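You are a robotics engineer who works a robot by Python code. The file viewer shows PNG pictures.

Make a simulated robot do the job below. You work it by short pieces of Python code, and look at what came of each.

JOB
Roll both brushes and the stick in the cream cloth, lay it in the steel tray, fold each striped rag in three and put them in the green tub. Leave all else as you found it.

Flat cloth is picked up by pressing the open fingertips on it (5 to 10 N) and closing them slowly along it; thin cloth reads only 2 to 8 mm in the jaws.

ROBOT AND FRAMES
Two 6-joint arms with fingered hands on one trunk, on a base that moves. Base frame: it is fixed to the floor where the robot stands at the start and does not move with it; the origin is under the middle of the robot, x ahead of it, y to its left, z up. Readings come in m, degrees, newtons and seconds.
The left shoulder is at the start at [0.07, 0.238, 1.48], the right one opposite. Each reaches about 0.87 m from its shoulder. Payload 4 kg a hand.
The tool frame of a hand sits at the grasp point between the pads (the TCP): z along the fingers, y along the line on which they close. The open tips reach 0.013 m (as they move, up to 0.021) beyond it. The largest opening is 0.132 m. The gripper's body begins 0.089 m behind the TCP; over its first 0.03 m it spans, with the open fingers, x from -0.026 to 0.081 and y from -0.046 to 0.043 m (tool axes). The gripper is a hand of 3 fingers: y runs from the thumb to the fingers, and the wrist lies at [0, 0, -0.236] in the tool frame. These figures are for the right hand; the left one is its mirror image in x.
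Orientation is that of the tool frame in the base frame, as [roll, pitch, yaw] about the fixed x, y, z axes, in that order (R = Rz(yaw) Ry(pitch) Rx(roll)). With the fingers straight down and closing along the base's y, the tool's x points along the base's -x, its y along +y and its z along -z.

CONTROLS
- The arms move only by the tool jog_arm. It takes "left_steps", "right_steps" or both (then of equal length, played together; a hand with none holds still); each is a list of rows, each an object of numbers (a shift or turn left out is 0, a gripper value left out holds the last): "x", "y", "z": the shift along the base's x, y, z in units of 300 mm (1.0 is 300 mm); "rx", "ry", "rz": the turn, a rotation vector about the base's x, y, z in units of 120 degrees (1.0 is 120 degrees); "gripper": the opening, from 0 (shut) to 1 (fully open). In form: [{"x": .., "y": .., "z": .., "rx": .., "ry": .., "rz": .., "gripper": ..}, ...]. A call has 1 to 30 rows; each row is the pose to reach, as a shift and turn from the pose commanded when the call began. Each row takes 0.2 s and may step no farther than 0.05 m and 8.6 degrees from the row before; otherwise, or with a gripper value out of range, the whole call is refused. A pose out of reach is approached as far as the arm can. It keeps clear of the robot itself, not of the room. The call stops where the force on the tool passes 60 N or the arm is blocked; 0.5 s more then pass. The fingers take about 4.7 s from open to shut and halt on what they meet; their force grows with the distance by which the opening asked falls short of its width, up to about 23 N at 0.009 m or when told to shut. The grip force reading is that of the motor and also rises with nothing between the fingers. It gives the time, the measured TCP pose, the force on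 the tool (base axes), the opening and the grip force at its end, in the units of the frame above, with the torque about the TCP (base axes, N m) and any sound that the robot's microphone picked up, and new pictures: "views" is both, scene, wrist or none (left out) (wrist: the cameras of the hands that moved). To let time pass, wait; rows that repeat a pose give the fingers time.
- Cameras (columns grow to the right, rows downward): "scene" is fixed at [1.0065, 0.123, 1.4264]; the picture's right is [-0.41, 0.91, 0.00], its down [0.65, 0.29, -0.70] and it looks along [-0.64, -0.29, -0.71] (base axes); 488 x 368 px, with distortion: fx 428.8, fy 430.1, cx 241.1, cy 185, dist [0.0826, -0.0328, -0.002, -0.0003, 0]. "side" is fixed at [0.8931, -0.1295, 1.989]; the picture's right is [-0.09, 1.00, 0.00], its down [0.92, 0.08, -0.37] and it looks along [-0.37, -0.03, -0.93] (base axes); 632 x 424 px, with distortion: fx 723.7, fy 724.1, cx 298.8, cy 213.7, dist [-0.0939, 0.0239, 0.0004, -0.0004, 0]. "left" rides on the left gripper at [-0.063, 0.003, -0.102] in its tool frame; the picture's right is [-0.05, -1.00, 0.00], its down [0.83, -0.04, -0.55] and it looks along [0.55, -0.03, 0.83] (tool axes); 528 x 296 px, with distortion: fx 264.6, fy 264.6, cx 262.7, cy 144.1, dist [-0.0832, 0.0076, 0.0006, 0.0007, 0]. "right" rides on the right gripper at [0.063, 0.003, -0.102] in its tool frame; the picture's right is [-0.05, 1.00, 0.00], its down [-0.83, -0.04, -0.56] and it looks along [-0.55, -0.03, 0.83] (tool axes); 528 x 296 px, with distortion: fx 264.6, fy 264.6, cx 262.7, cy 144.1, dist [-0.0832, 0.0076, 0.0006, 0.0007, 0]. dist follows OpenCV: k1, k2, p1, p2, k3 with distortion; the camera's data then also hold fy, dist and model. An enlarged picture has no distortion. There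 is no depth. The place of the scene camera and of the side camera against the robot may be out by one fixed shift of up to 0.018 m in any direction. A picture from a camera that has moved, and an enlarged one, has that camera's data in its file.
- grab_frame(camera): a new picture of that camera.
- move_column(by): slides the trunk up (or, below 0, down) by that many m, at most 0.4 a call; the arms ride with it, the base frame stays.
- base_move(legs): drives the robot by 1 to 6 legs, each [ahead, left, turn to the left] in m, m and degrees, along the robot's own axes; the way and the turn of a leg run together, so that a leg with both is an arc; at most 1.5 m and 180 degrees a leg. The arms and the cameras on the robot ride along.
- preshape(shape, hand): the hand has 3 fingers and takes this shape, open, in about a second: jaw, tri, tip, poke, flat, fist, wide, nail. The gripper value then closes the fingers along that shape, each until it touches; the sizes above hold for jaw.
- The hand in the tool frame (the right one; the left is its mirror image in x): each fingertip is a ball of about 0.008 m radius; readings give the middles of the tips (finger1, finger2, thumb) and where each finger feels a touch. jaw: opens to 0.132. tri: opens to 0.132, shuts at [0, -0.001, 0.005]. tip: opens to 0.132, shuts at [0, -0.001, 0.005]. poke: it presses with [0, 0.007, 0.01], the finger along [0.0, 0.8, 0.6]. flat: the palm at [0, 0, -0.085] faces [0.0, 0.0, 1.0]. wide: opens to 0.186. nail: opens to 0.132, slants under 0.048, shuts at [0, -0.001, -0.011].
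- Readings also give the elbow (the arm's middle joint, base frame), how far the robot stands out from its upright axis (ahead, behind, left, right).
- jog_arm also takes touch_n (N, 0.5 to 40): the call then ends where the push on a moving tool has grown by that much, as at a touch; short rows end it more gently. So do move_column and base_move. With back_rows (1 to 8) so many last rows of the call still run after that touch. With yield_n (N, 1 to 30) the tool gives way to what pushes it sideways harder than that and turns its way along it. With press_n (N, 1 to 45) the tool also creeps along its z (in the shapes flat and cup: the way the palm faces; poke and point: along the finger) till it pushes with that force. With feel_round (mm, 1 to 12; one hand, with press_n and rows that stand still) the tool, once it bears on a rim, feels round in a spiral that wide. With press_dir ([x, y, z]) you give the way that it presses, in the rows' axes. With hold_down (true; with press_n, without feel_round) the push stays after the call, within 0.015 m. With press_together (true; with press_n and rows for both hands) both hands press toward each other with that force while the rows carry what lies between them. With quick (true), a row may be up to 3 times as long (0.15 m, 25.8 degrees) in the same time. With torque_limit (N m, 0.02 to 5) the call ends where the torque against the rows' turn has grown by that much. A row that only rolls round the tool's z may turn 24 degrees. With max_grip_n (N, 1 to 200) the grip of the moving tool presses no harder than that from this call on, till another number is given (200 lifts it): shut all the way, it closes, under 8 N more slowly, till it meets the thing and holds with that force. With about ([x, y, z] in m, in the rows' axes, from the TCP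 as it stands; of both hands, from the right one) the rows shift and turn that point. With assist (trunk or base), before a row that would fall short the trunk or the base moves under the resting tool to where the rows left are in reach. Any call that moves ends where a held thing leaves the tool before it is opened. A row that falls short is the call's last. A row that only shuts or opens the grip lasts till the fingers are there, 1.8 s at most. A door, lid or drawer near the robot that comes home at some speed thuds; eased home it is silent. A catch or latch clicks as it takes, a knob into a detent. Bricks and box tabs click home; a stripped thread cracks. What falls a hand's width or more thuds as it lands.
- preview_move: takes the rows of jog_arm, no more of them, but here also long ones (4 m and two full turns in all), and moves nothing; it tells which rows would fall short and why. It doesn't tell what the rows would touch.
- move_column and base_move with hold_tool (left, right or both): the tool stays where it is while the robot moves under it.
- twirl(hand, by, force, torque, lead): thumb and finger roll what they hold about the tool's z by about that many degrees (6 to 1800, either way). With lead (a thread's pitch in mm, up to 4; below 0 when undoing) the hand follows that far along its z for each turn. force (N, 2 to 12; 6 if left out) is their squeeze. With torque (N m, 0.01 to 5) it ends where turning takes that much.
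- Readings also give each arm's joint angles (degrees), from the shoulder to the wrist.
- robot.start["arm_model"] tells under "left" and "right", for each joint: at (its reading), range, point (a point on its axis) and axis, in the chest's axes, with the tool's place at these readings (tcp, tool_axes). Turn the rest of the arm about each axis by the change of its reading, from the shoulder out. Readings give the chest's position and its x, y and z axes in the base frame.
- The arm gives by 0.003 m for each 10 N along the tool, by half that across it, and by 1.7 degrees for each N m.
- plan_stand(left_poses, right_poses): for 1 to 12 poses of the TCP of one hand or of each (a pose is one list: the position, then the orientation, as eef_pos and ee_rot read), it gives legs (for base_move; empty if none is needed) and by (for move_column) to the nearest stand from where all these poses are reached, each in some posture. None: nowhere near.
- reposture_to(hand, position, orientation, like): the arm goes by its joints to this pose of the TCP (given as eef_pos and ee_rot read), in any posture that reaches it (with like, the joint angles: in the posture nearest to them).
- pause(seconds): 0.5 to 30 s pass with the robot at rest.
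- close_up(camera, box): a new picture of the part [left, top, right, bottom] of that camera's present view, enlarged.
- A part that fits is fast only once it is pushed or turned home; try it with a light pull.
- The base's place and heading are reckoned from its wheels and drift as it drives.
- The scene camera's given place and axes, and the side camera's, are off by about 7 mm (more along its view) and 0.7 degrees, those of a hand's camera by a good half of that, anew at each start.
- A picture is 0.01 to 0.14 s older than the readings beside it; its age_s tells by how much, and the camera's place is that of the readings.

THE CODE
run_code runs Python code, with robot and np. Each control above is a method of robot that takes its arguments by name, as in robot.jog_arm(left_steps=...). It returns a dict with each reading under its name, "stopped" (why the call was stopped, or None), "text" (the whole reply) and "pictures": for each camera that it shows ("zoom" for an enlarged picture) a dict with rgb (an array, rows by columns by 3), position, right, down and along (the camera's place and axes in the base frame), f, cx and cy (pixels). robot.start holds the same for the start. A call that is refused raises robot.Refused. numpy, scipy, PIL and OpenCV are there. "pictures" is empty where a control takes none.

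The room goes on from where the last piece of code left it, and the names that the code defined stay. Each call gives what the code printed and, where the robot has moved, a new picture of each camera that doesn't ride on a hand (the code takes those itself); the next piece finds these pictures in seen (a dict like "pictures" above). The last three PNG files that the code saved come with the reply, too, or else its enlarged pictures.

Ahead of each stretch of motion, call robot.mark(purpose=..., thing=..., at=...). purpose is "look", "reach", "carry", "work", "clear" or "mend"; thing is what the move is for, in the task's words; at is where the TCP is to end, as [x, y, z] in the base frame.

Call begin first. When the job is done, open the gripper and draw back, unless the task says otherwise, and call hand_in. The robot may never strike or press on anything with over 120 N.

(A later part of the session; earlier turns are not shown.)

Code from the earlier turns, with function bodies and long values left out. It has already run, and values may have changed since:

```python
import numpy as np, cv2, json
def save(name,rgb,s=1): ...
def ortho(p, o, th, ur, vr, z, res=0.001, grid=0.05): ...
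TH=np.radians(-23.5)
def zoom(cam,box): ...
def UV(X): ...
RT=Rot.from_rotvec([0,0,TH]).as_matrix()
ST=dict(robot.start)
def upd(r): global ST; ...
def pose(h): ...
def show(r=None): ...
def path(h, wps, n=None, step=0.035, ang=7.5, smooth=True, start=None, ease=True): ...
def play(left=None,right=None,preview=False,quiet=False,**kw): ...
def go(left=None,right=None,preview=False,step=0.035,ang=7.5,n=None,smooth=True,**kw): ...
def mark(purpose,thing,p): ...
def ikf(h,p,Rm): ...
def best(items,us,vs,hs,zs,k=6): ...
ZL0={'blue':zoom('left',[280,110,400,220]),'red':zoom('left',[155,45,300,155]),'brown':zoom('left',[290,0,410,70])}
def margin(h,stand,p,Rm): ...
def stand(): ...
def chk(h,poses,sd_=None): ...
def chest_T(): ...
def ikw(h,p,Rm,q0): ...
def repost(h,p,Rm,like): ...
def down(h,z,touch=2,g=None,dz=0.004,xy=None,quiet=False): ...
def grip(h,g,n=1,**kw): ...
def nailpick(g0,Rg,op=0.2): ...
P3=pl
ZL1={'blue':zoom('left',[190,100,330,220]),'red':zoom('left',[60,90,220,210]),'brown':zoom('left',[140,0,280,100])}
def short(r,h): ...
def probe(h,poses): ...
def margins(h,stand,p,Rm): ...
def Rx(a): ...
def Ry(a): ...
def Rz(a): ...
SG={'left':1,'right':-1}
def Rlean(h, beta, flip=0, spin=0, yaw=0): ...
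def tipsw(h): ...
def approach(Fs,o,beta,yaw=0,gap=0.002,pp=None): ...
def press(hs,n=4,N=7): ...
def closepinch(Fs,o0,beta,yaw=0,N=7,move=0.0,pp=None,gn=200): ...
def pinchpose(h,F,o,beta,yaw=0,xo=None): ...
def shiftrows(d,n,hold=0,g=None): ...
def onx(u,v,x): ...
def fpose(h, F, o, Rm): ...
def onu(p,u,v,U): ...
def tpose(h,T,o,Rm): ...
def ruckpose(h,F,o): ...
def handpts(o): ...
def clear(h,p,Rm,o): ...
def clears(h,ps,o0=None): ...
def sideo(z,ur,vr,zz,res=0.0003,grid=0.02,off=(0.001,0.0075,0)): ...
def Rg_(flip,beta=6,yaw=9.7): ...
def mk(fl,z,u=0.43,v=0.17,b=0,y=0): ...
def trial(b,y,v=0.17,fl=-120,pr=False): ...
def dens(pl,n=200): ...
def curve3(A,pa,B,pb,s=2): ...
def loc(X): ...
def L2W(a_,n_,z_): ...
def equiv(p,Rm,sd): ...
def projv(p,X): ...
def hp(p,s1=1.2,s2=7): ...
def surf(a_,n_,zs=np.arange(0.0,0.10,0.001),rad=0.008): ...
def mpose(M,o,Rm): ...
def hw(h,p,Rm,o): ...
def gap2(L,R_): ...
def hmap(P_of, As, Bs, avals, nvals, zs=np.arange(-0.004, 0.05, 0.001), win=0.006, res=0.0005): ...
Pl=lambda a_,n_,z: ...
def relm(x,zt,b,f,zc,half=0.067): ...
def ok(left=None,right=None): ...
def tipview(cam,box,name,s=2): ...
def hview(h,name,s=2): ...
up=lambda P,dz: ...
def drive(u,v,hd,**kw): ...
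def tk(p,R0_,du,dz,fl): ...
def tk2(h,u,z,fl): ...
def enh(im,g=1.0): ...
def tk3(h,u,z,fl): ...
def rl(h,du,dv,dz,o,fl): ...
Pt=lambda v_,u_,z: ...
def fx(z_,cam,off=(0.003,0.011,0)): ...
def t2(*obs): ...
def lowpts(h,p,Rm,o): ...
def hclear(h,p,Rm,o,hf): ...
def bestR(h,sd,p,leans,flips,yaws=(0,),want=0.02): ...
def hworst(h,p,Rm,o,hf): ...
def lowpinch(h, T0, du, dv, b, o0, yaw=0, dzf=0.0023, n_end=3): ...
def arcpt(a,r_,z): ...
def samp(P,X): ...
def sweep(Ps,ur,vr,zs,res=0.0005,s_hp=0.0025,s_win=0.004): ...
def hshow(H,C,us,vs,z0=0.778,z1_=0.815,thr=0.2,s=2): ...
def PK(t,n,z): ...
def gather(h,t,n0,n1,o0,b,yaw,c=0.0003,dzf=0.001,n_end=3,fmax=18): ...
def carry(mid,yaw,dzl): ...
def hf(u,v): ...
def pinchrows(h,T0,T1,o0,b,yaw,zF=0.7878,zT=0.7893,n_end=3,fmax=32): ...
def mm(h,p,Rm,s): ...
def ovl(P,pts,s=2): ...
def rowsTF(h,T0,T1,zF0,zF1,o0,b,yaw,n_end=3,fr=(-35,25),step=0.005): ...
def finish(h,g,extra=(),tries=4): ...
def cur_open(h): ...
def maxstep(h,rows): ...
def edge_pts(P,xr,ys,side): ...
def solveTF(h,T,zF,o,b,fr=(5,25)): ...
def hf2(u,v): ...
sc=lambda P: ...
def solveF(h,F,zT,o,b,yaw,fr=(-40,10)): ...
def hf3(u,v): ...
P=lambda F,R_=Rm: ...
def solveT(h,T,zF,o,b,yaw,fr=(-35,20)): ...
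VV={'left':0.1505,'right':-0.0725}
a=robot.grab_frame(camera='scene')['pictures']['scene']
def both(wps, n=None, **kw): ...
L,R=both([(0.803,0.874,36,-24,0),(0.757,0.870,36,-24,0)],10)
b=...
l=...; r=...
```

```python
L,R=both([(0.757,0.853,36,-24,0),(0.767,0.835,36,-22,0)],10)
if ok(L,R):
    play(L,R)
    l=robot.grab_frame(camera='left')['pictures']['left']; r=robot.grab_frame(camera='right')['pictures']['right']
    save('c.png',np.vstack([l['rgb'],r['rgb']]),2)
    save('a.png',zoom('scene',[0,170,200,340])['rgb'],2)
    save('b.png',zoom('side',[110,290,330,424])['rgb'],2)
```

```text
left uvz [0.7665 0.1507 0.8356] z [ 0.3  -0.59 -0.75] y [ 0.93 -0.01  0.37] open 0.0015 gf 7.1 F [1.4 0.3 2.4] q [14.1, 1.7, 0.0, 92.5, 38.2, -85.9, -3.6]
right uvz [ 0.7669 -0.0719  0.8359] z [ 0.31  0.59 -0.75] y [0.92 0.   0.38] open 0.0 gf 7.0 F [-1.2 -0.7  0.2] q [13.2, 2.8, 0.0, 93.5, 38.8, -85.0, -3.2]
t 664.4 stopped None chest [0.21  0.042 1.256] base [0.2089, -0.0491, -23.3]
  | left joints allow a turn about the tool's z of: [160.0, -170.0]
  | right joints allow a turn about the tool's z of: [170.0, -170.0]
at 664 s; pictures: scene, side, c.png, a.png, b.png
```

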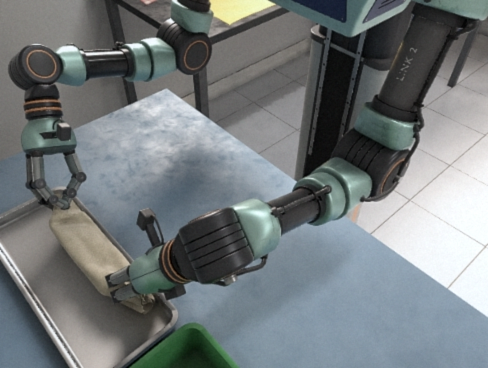

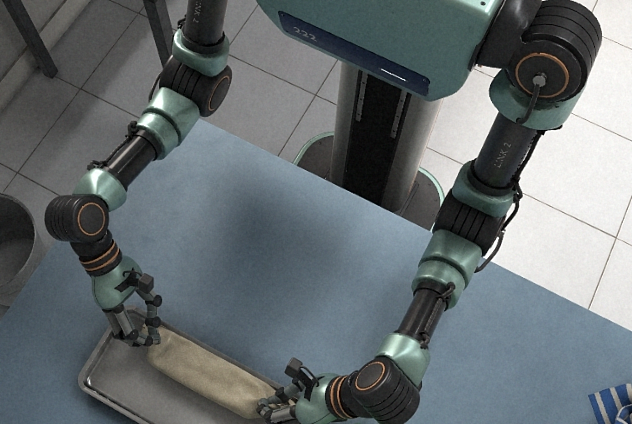

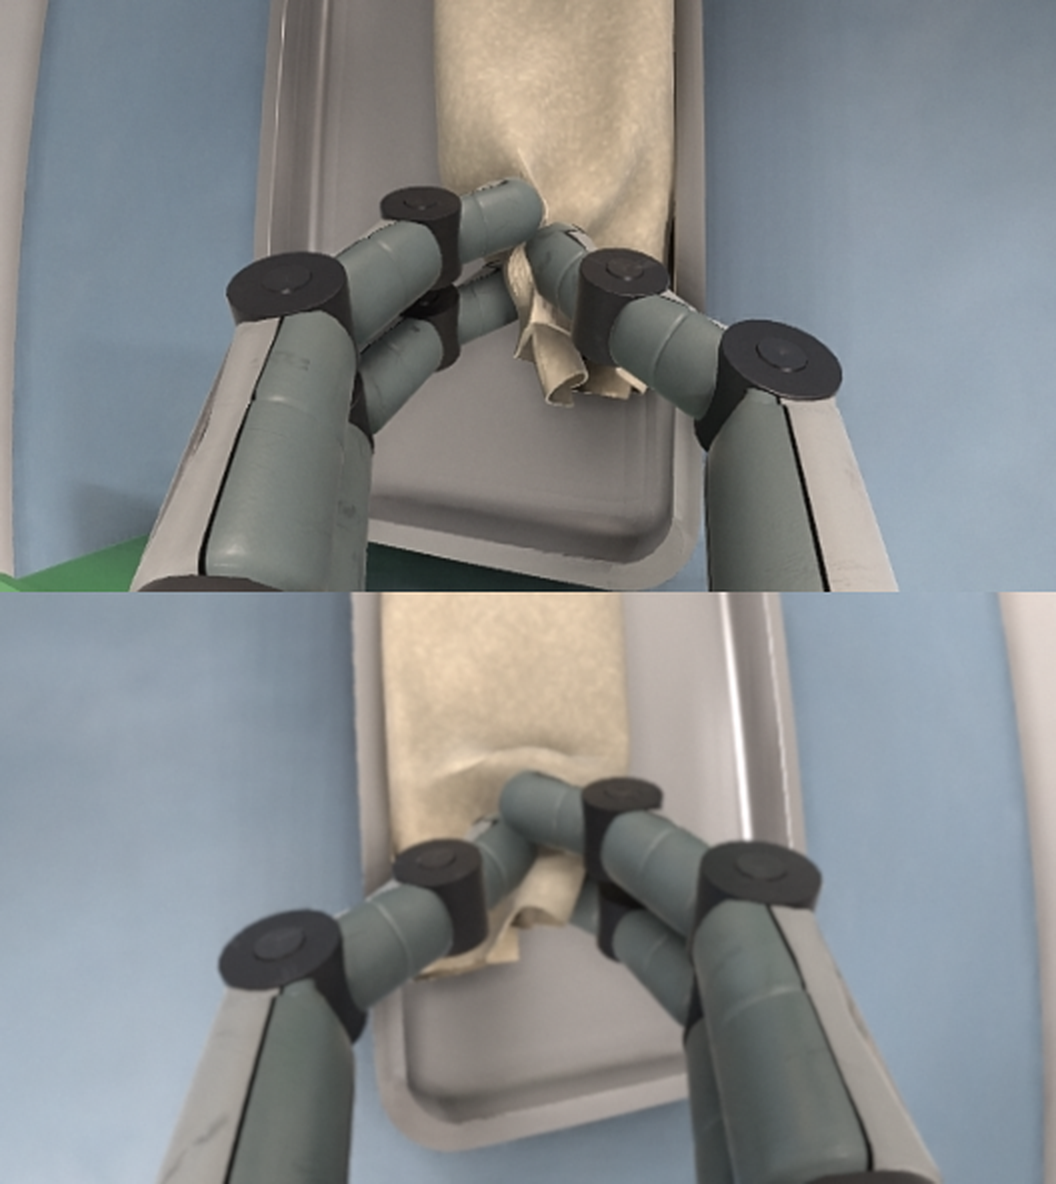

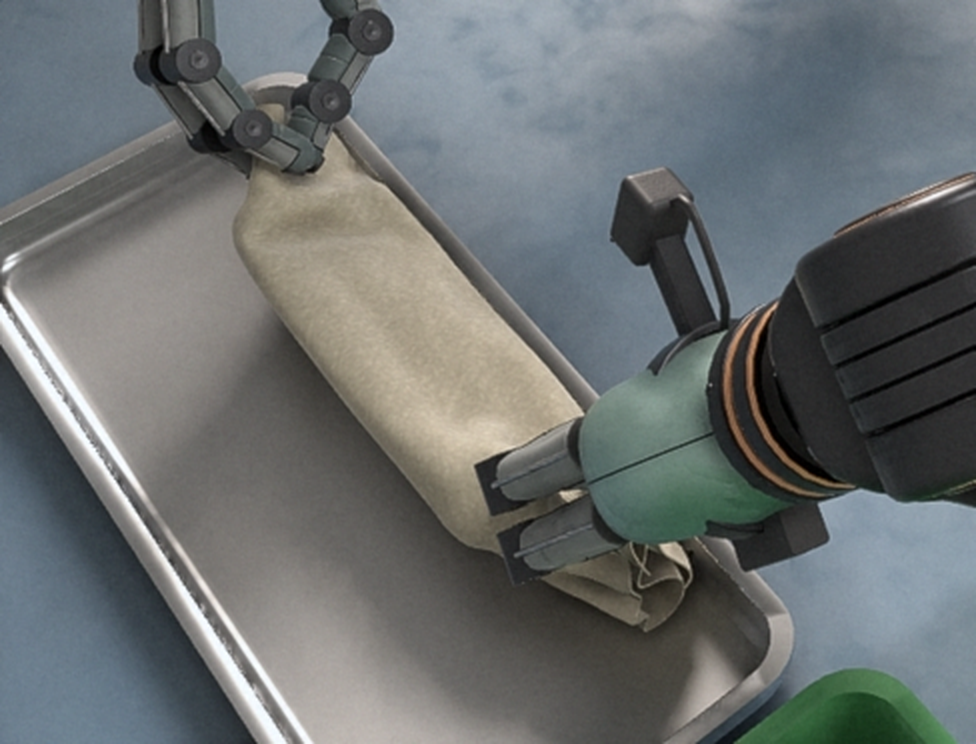

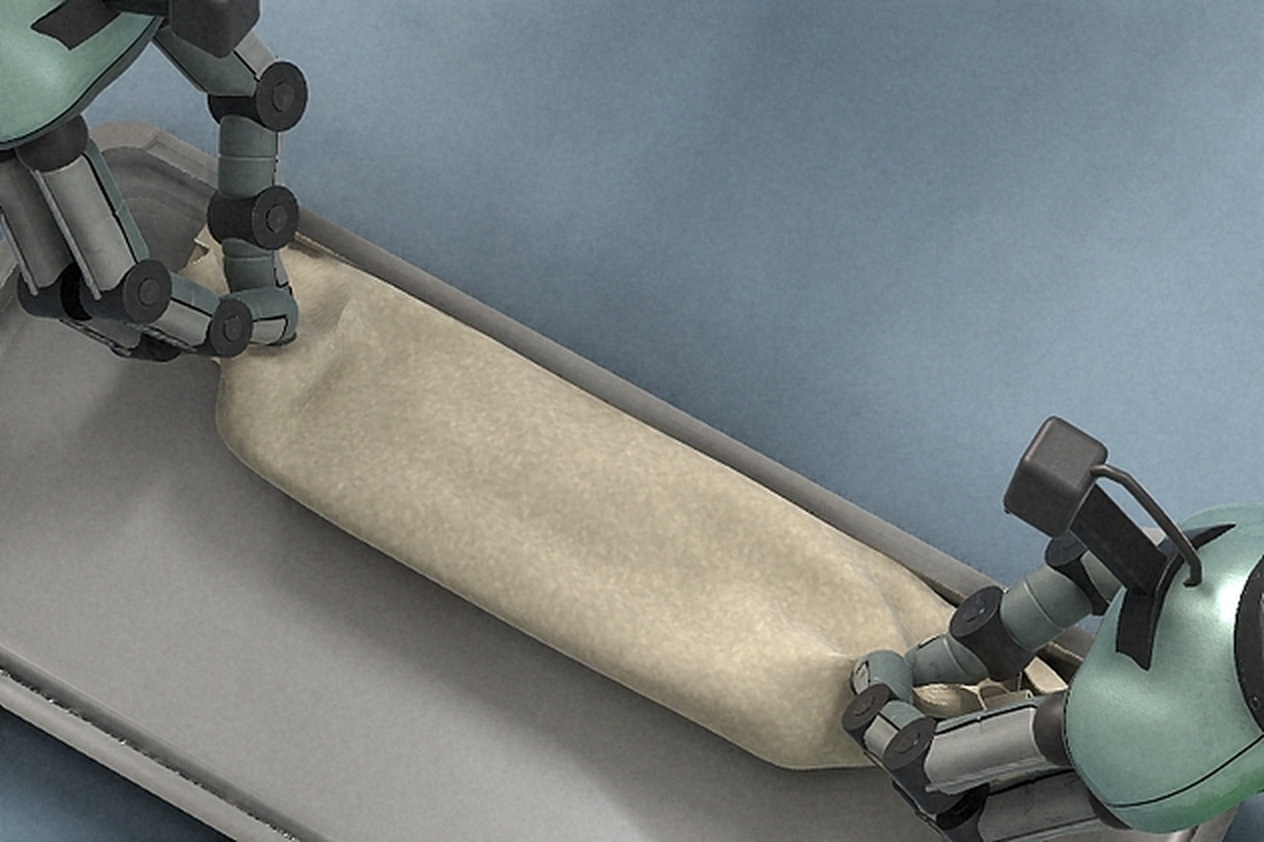

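```python
L,R=both([(0.770,0.822,36,-18,0),(0.772,0.813,36,-10,0)],7)
print(min(hclear('left',x[0],x[1],0.002,hf2) for x in L))
if ok(L,R):
    play(L,R)
    l=robot.grab_frame(camera='left')['pictures']['left']; r=robot.grab_frame(camera='right')['pictures']['right']
    save('c.png',np.vstack([l['rgb'],r['rgb']]),2)
    save('a.png',zoom('scene',[0,170,200,340])['rgb'],2)
    save('b.png',zoom('side',[110,290,330,424])['rgb'],2)
```

```text
0.011132936874340582
left uvz [0.7715 0.1502 0.8126] z [ 0.14 -0.59 -0.8 ] y [0.98 0.   0.18] open 0.0015 gf 7.5 F [1.  0.4 2.7] q [21.1, 1.2, 0.0, 80.4, 37.3, -91.2, 0.4]
right uvz [ 0.7712 -0.0728  0.8132] z [ 0.14  0.58 -0.8 ] y [0.99 0.   0.17] open 0.0 gf 7.0 F [-0.6 -1.3  0.6] q [21.1, 2.4, 0.0, 80.8, 38.2, -91.7, 0.9]
t 666.1 stopped None chest [0.211 0.042 1.256] base [0.2089, -0.0491, -23.3]
  | left joints allow a turn about the tool's z of: [170.0, -170.0]
  | right joints allow a turn about the tool's z of: [170.0, -170.0]
at 666 s; pictures: scene, side, c.png, a.png, b.png
```

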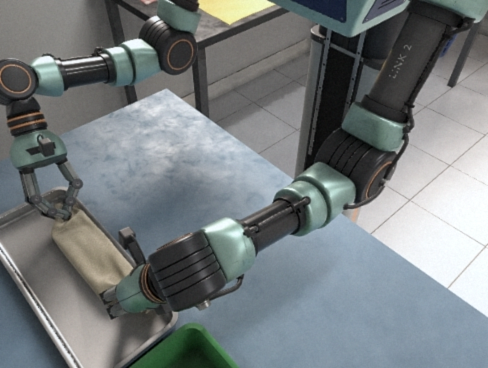

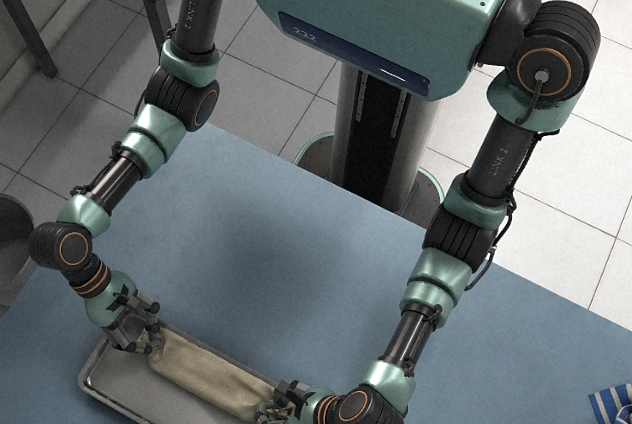

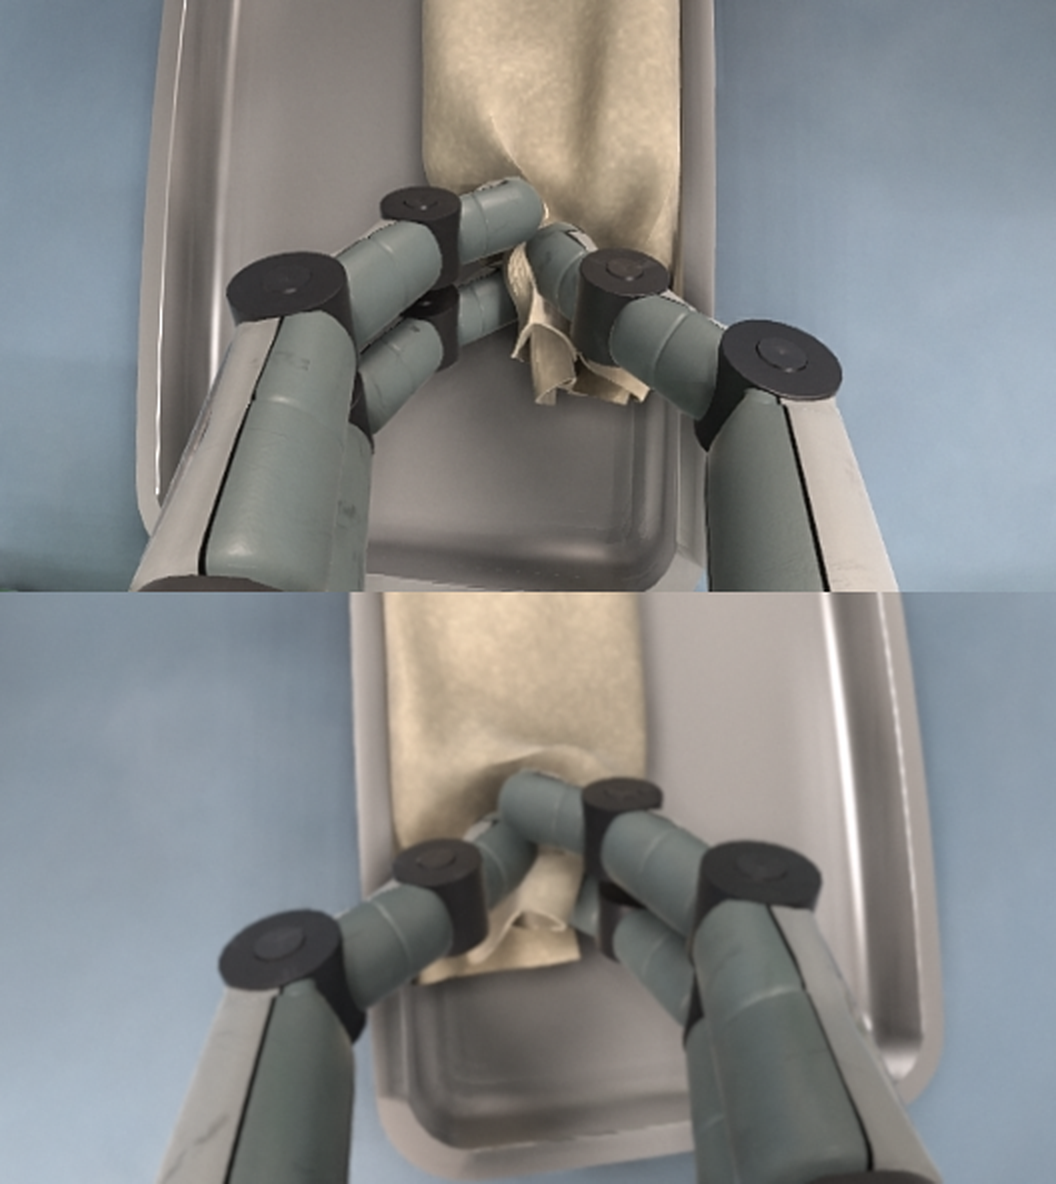

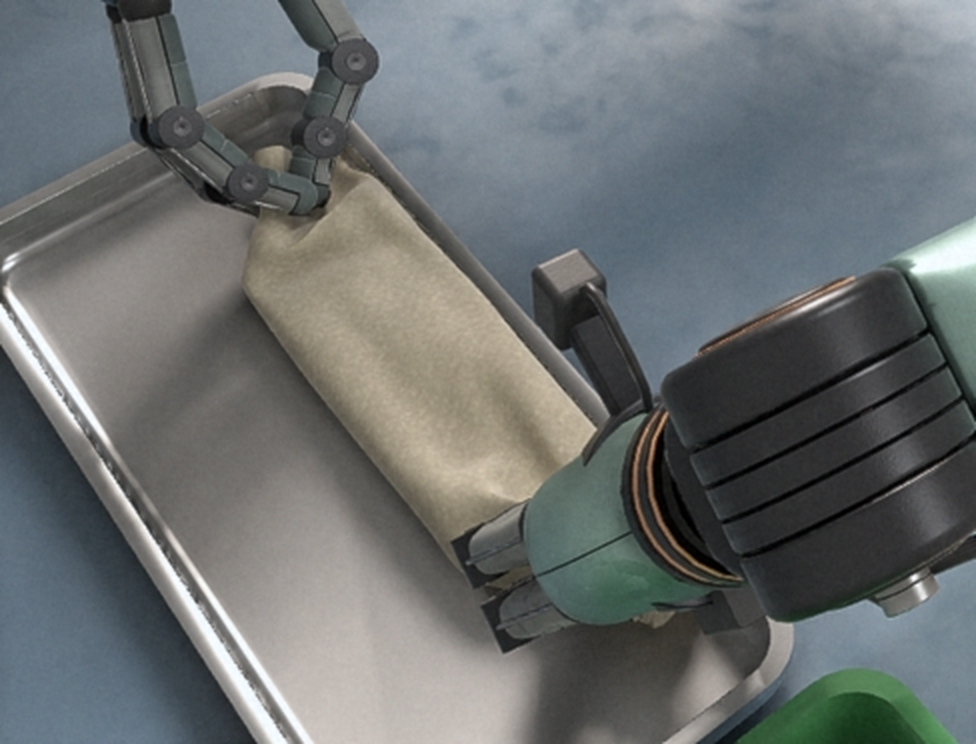

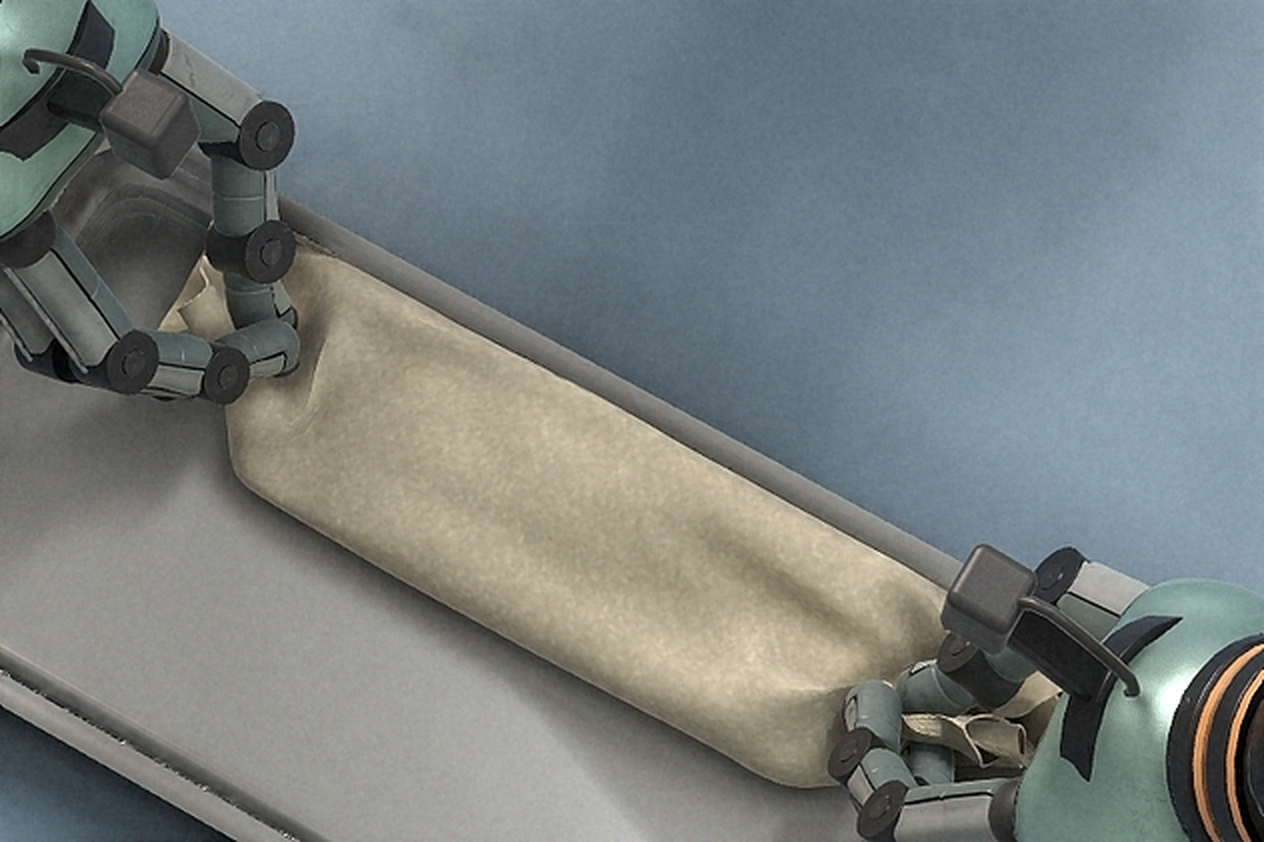

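```python
L,R=both([(0.787,0.812,36,-12,0)],5)
print(min(hclear('left',x[0],x[1],0.002,hf2) for x in L))
if ok(L,R):
    play(L,R)
    l=robot.grab_frame(camera='left')['pictures']['left']; r=robot.grab_frame(camera='right')['pictures']['right']
    save('c.png',np.vstack([l['rgb'],r['rgb']]),2)
    save('b.png',zoom('side',[110,290,330,424])['rgb'],2)
```

```text
0.010515226246037068
left uvz [0.7867 0.1506 0.8123] z [ 0.17 -0.59 -0.79] y [ 0.98 -0.    0.21] open 0.0015 gf 7.6 F [0.8 0.7 2.4] q [23.0, 1.1, 0.0, 77.6, 37.1, -88.9, -1.4]
right uvz [ 0.7877 -0.0726  0.812 ] z [ 0.16  0.59 -0.79] y [0.98 0.   0.2 ] open 0.0 gf 7.3 F [-1.2 -1.   0.8] q [23.1, 2.4, 0.0, 77.3, 38.5, -89.0, -1.2]
t 667.6 stopped None chest [0.21  0.042 1.256] base [0.2089, -0.0491, -23.3]
  | left joints allow a turn about the tool's z of: [170.0, -170.0]
  | right joints allow a turn about the tool's z of: [170.0, -170.0]
at 668 s; pictures: scene, side, c.png, b.png
```

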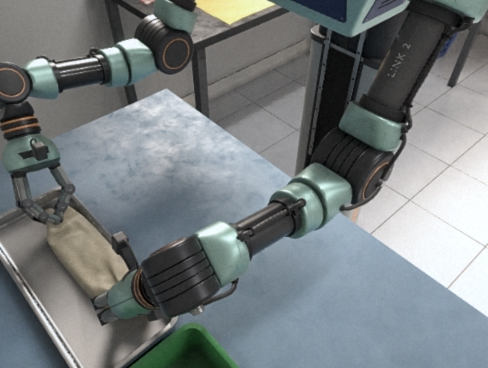

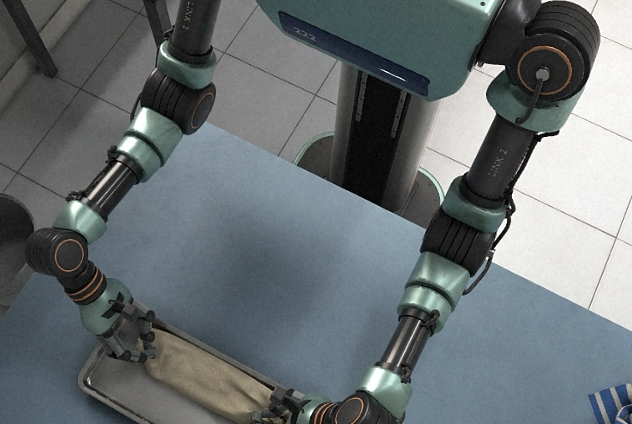

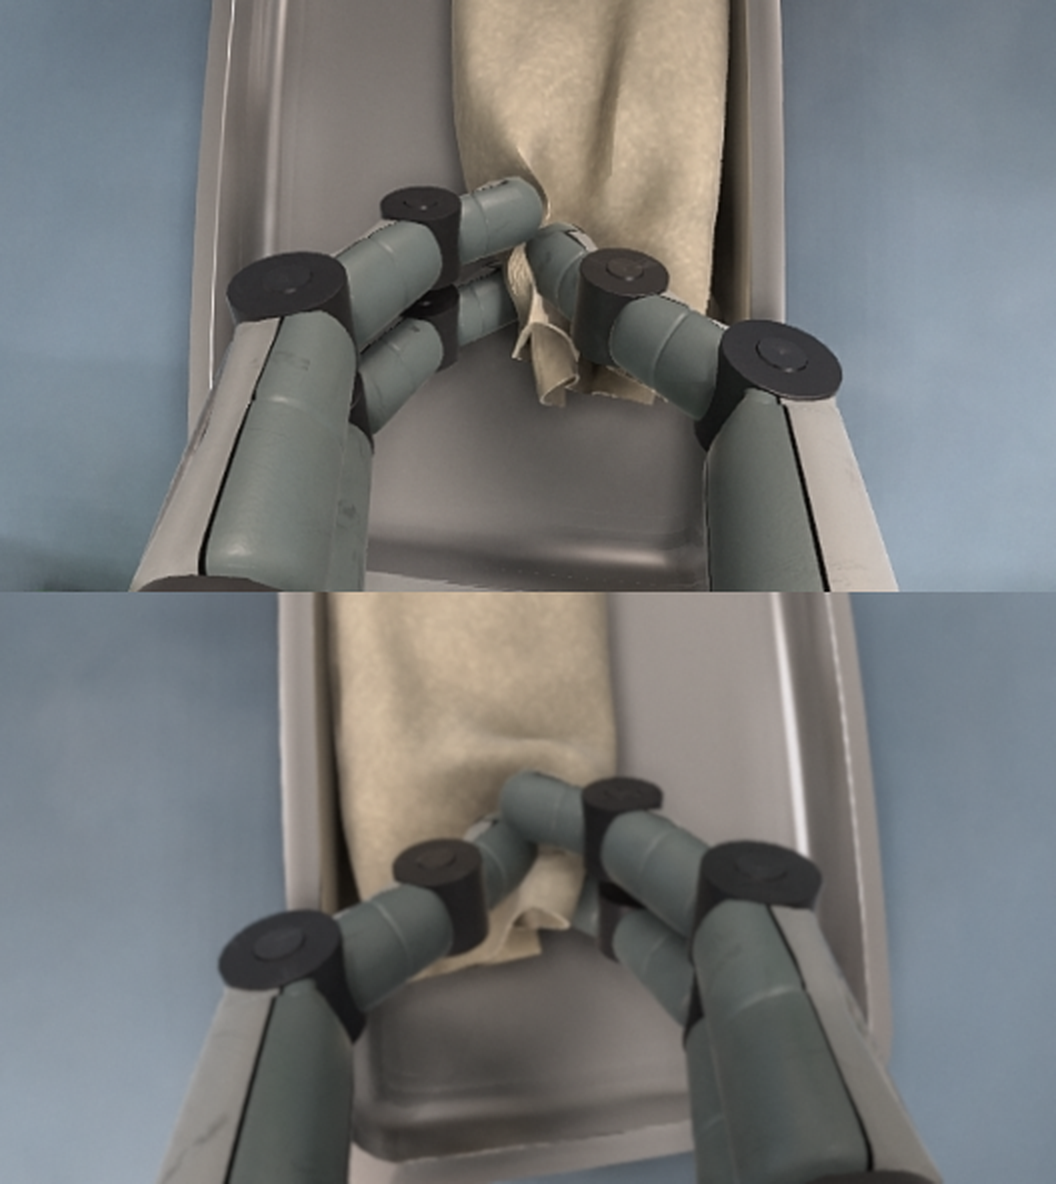

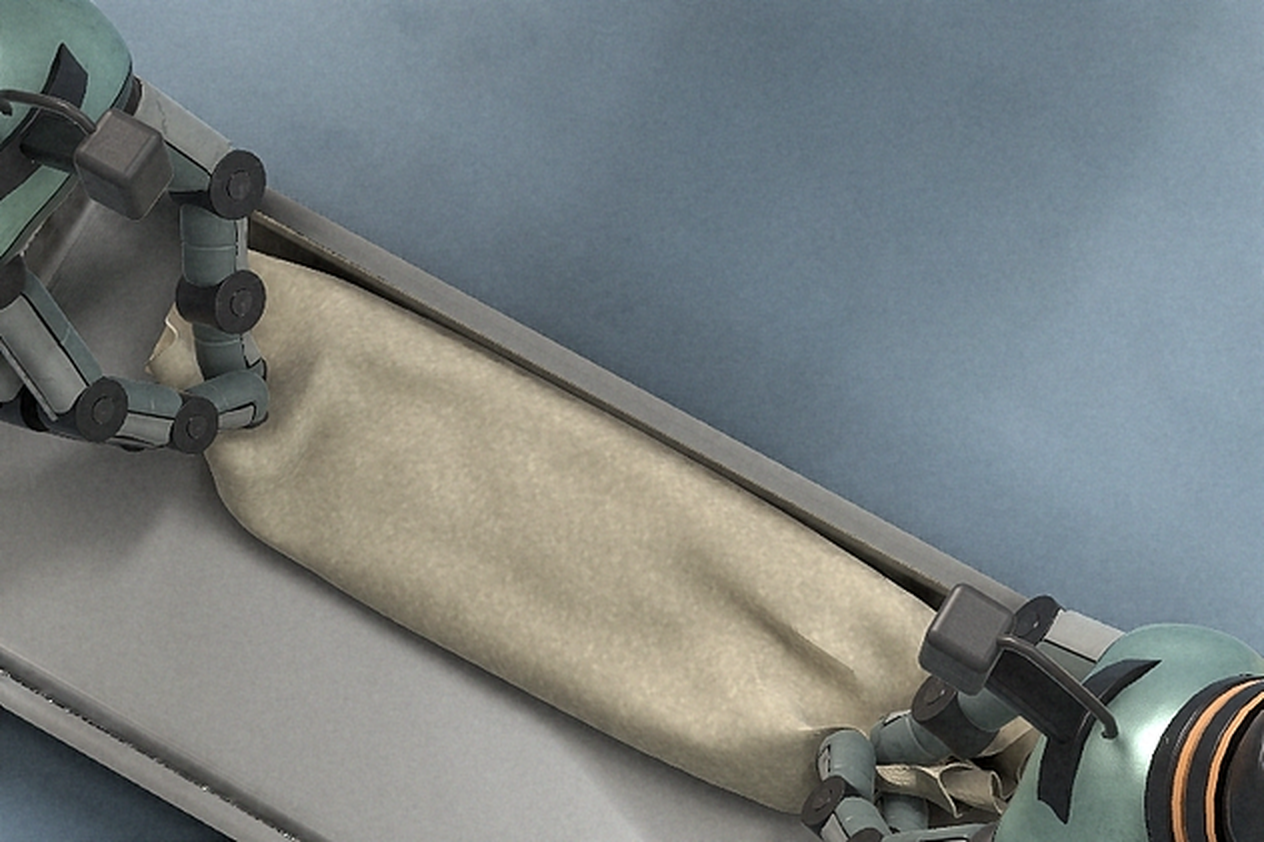

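```python
def relrows(h):
    p,Rm=pose(h); p=np.array([0.787,VV[h],0.812]); Rm=Rlean(h,36,-12); rows=[]
    for i in range(5):
        rows.append((p+[0,0,0.0004*(i+1)],Rm,0.0056*(i+1)/0.132))
    g=0.036/0.132
    rows+=path(h,[(p+[0,SG[h]*0.004,0.022],Rm,g),(p+[-0.012,SG[h]*0.03,0.085],Rlean(h,36,-20),g)],8,start=(rows[-1][0],Rm))
    return rows
L,R=relrows('left'),relrows('right')
print(SG,min(hclear('left',x[0],x[1],x[2]*.132,hf2) for x in L),maxstep('left',L))
if ok(L,R):
    mark('clear','cream cloth roll',L[-1][0])
    play(L,R)
    l=robot.grab_frame(camera='left')['pictures']['left']; r=robot.grab_frame(camera='right')['pictures']['right']
    save('c.png',np.vstack([l['rgb'],r['rgb']]),2)
    save('a.png',zoom('scene',[0,170,200,340])['rgb'],2)
    save('b.png',zoom('side',[110,290,330,424])['rgb'],2)
```

```text
{'left': 1, 'right': -1} 0.01128946728950897 (0.0128, 1.48)
left uvz [0.7752 0.1806 0.8969] z [ 0.28 -0.58 -0.76] y [0.94 0.   0.34] open 0.035 gf 0.0 F [1.1 0.5 2.1] q [19.5, 6.8, 0.0, 96.7, 42.7, -94.5, 4.3]
right uvz [ 0.7746 -0.1031  0.8969] z [ 0.28  0.59 -0.76] y [ 0.94 -0.    0.34] open 0.0357 gf 0.1 F [-1.  -0.7  0.3] q [19.0, 8.8, 0.0, 97.1, 44.7, -93.8, 4.5]
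t 671.6 stopped None chest [0.21  0.042 1.256] base [0.2089, -0.0491, -23.3]
  | left joints allow a turn about the tool's z of: [170.0, -160.0]
  | right joints allow a turn about the tool's z of: [160.0, -170.0]
at 672 s; pictures: scene, side, c.png, a.png, b.png
```

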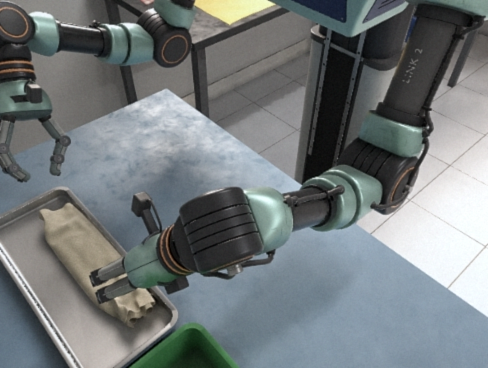

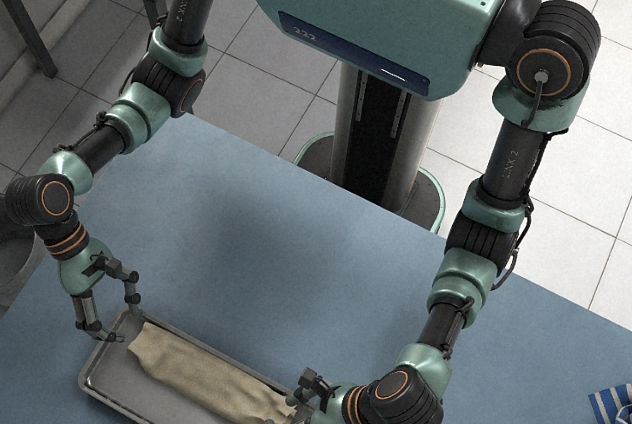

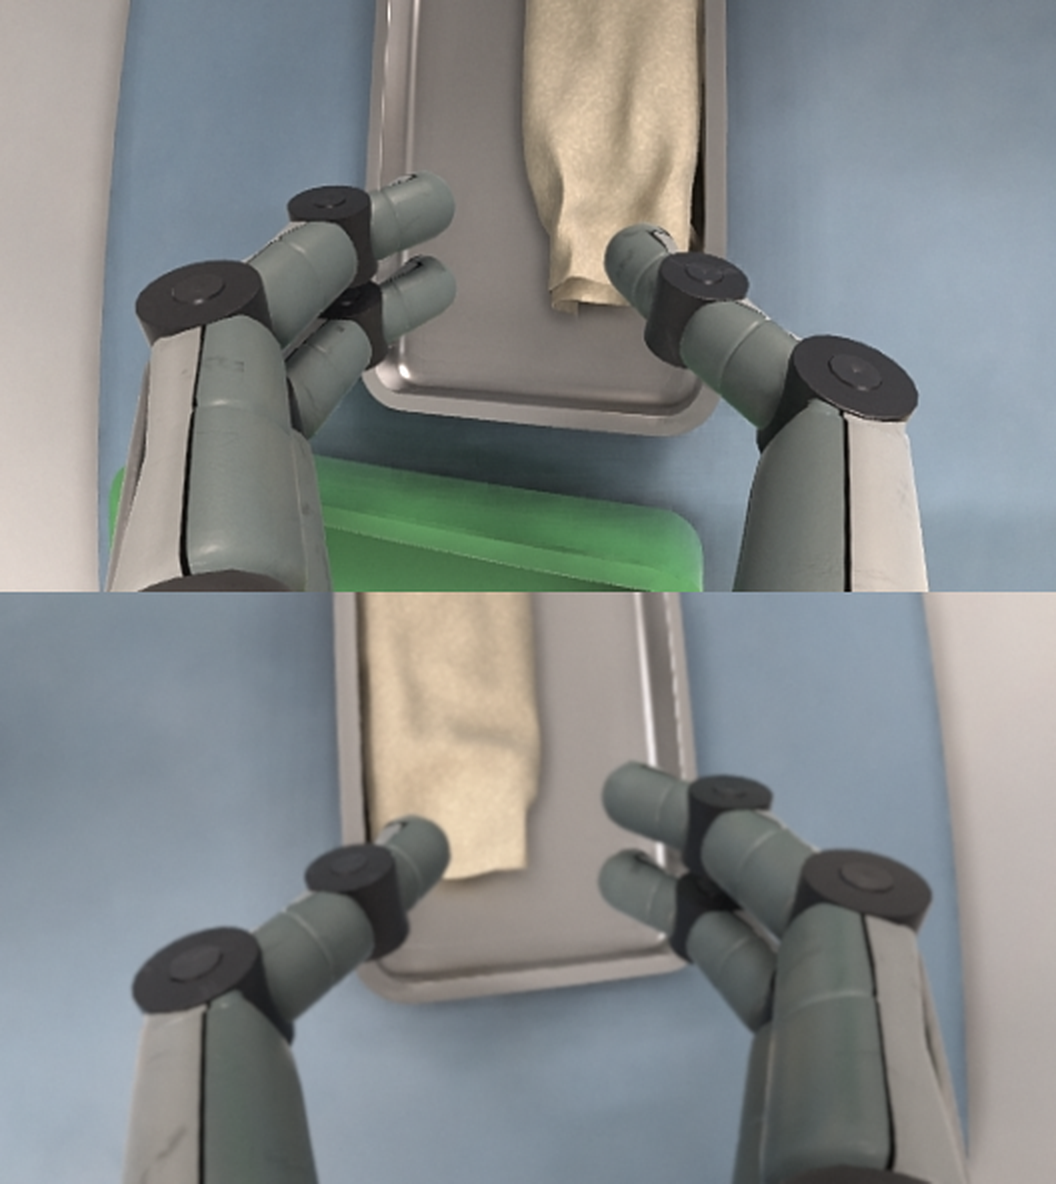

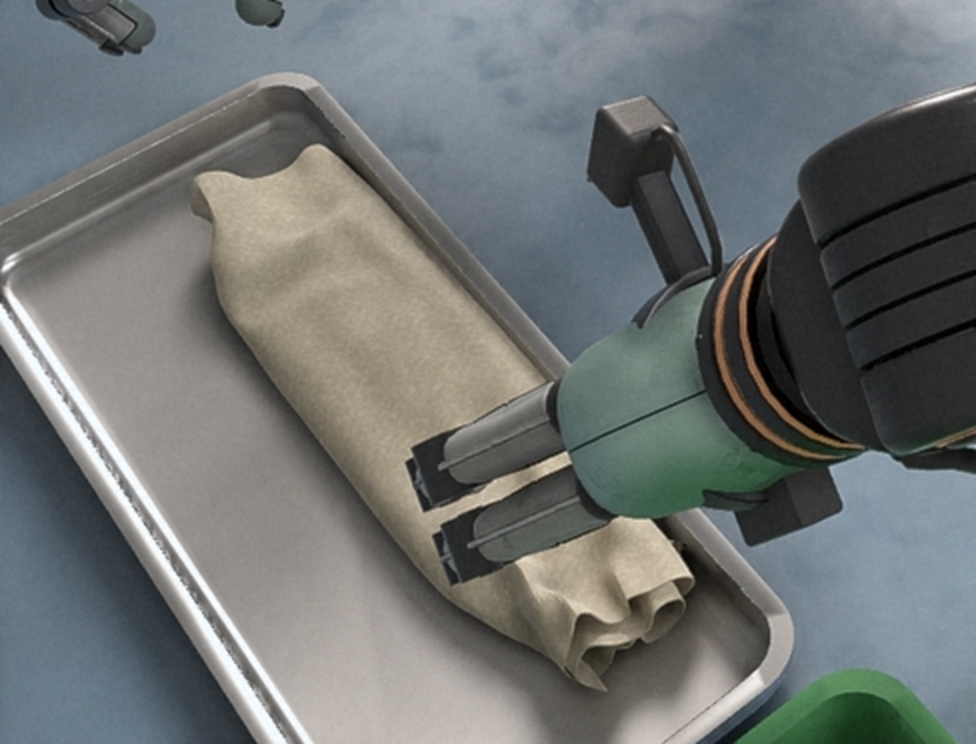

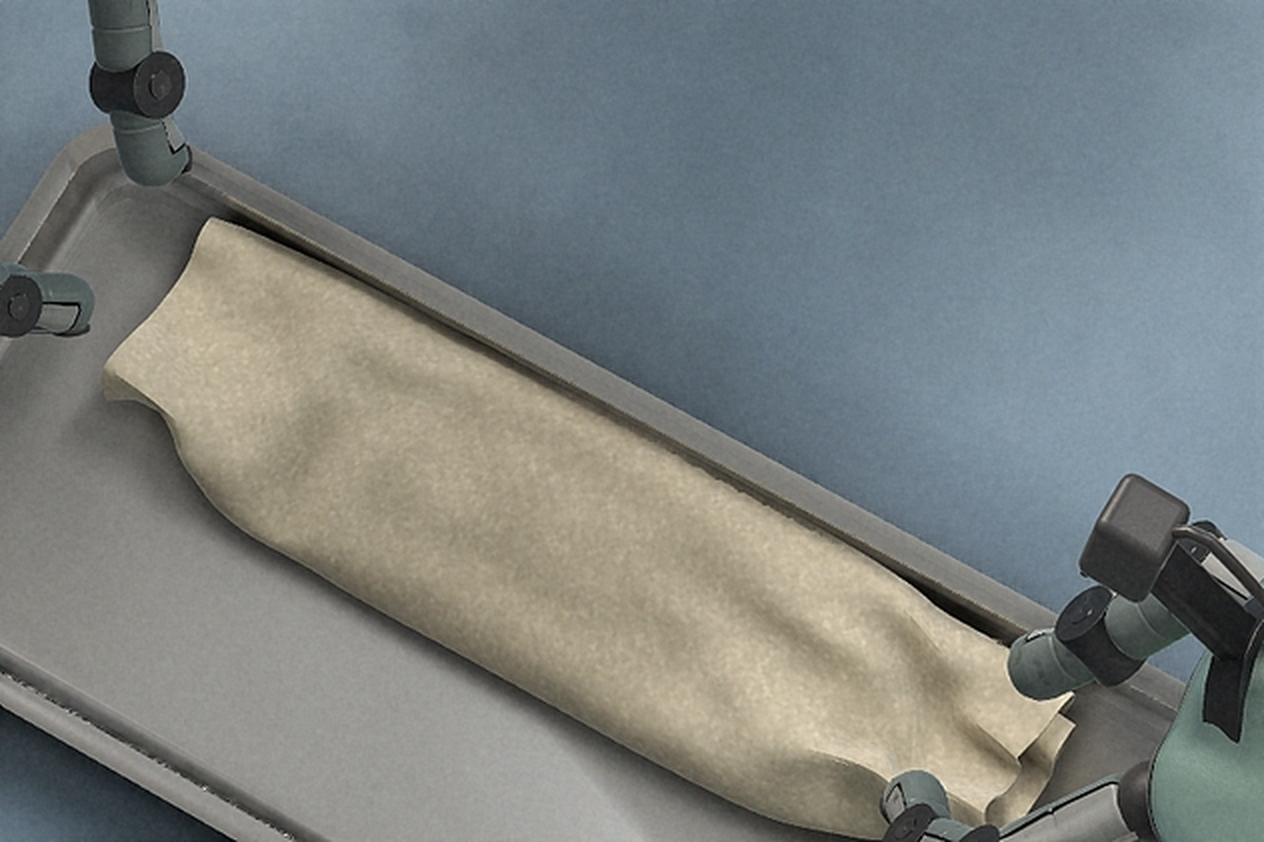

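```python
def getp(P):
    return P if 'rgb' in P else P['left']
ims=[]
for nm in ['P1','P2','P3']:
    P=getp(globals()[nm]); print(nm,UV(P['position']).round(3),(RT.T@np.array(P['along'])).round(2),P['rgb'].shape); ims.append(P['rgb'])
save('a.png',np.vstack(ims[:3]),2)
for nm in ['ZL0','ZL1']:
    P=globals()[nm]; print(nm,type(P), UV(P['position']).round(3) if isinstance(P,dict) else len(P))
save('b.png',ortho(getp(P3),[0,0],TH,(0.33,1.1),(0.2,1.15),0.785,0.001,0.05))
```

```text
P1 [0.399 0.485 1.321] [ 0.05 -0.01 -1.  ] (296, 528, 3)
P2 [0.476 0.864 1.32 ] [ 0.05 -0.01 -1.  ] (296, 528, 3)
P3 [0.646 0.67  1.298] [ 0.04 -0.03 -1.  ] (296, 528, 3)
Traceback (most recent call last):
  File "code378", line 8, in <module>
    P=globals()[nm]; print(nm,type(P), UV(P['position']).round(3) if isinstance(P,dict) else len(P))
                                          ~^^^^^^^^^^^^
KeyError: 'position'
at 672 s; pictures: a.png
```

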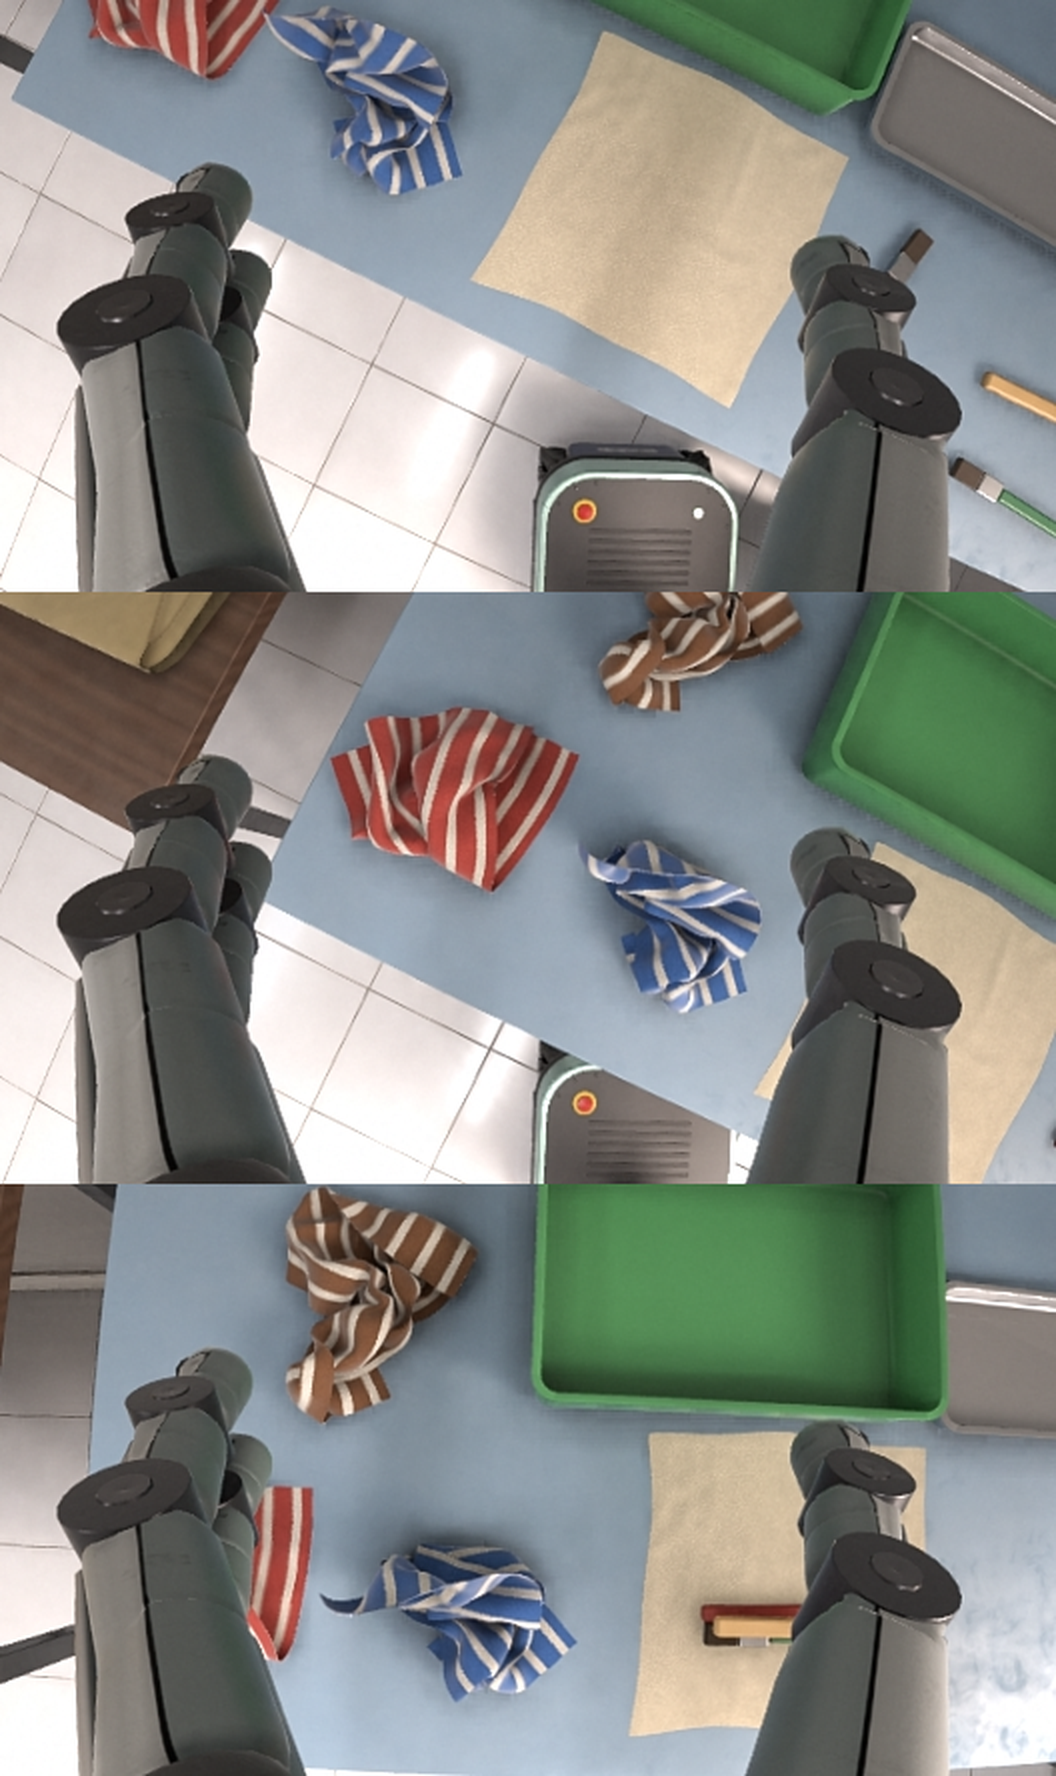

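```python
print(ST['trunk travel left (down, up)'], robot.start['arm_model']['left']['range'])
for k,nm in zip(['blue','red','brown'],'abc'):
    print(k,UV(ZL0[k]['position']).round(3),UV(ZL1[k]['position']).round(3) if k in ZL1 else None)
    save(nm+'.png',np.vstack([ZL0[k]['rgb'],ZL1[k]['rgb']]) if k in ZL1 else ZL0[k]['rgb'],2)
```

```text
[-0.702, 0.238] [[-66.0, 170.0], [-23.0, 147.0], [0.0, 0.0], [2.0, 144.0], [-164.0, 164.0], [-115.0, 115.0], [-172.0, 172.0]]
blue [0.476 0.863 1.242] [0.646 0.67  1.298]
red [0.476 0.863 1.242] [0.646 0.67  1.298]
brown [0.476 0.863 1.242] [0.646 0.67  1.298]
at 672 s; pictures: a.png, b.png, c.png
```

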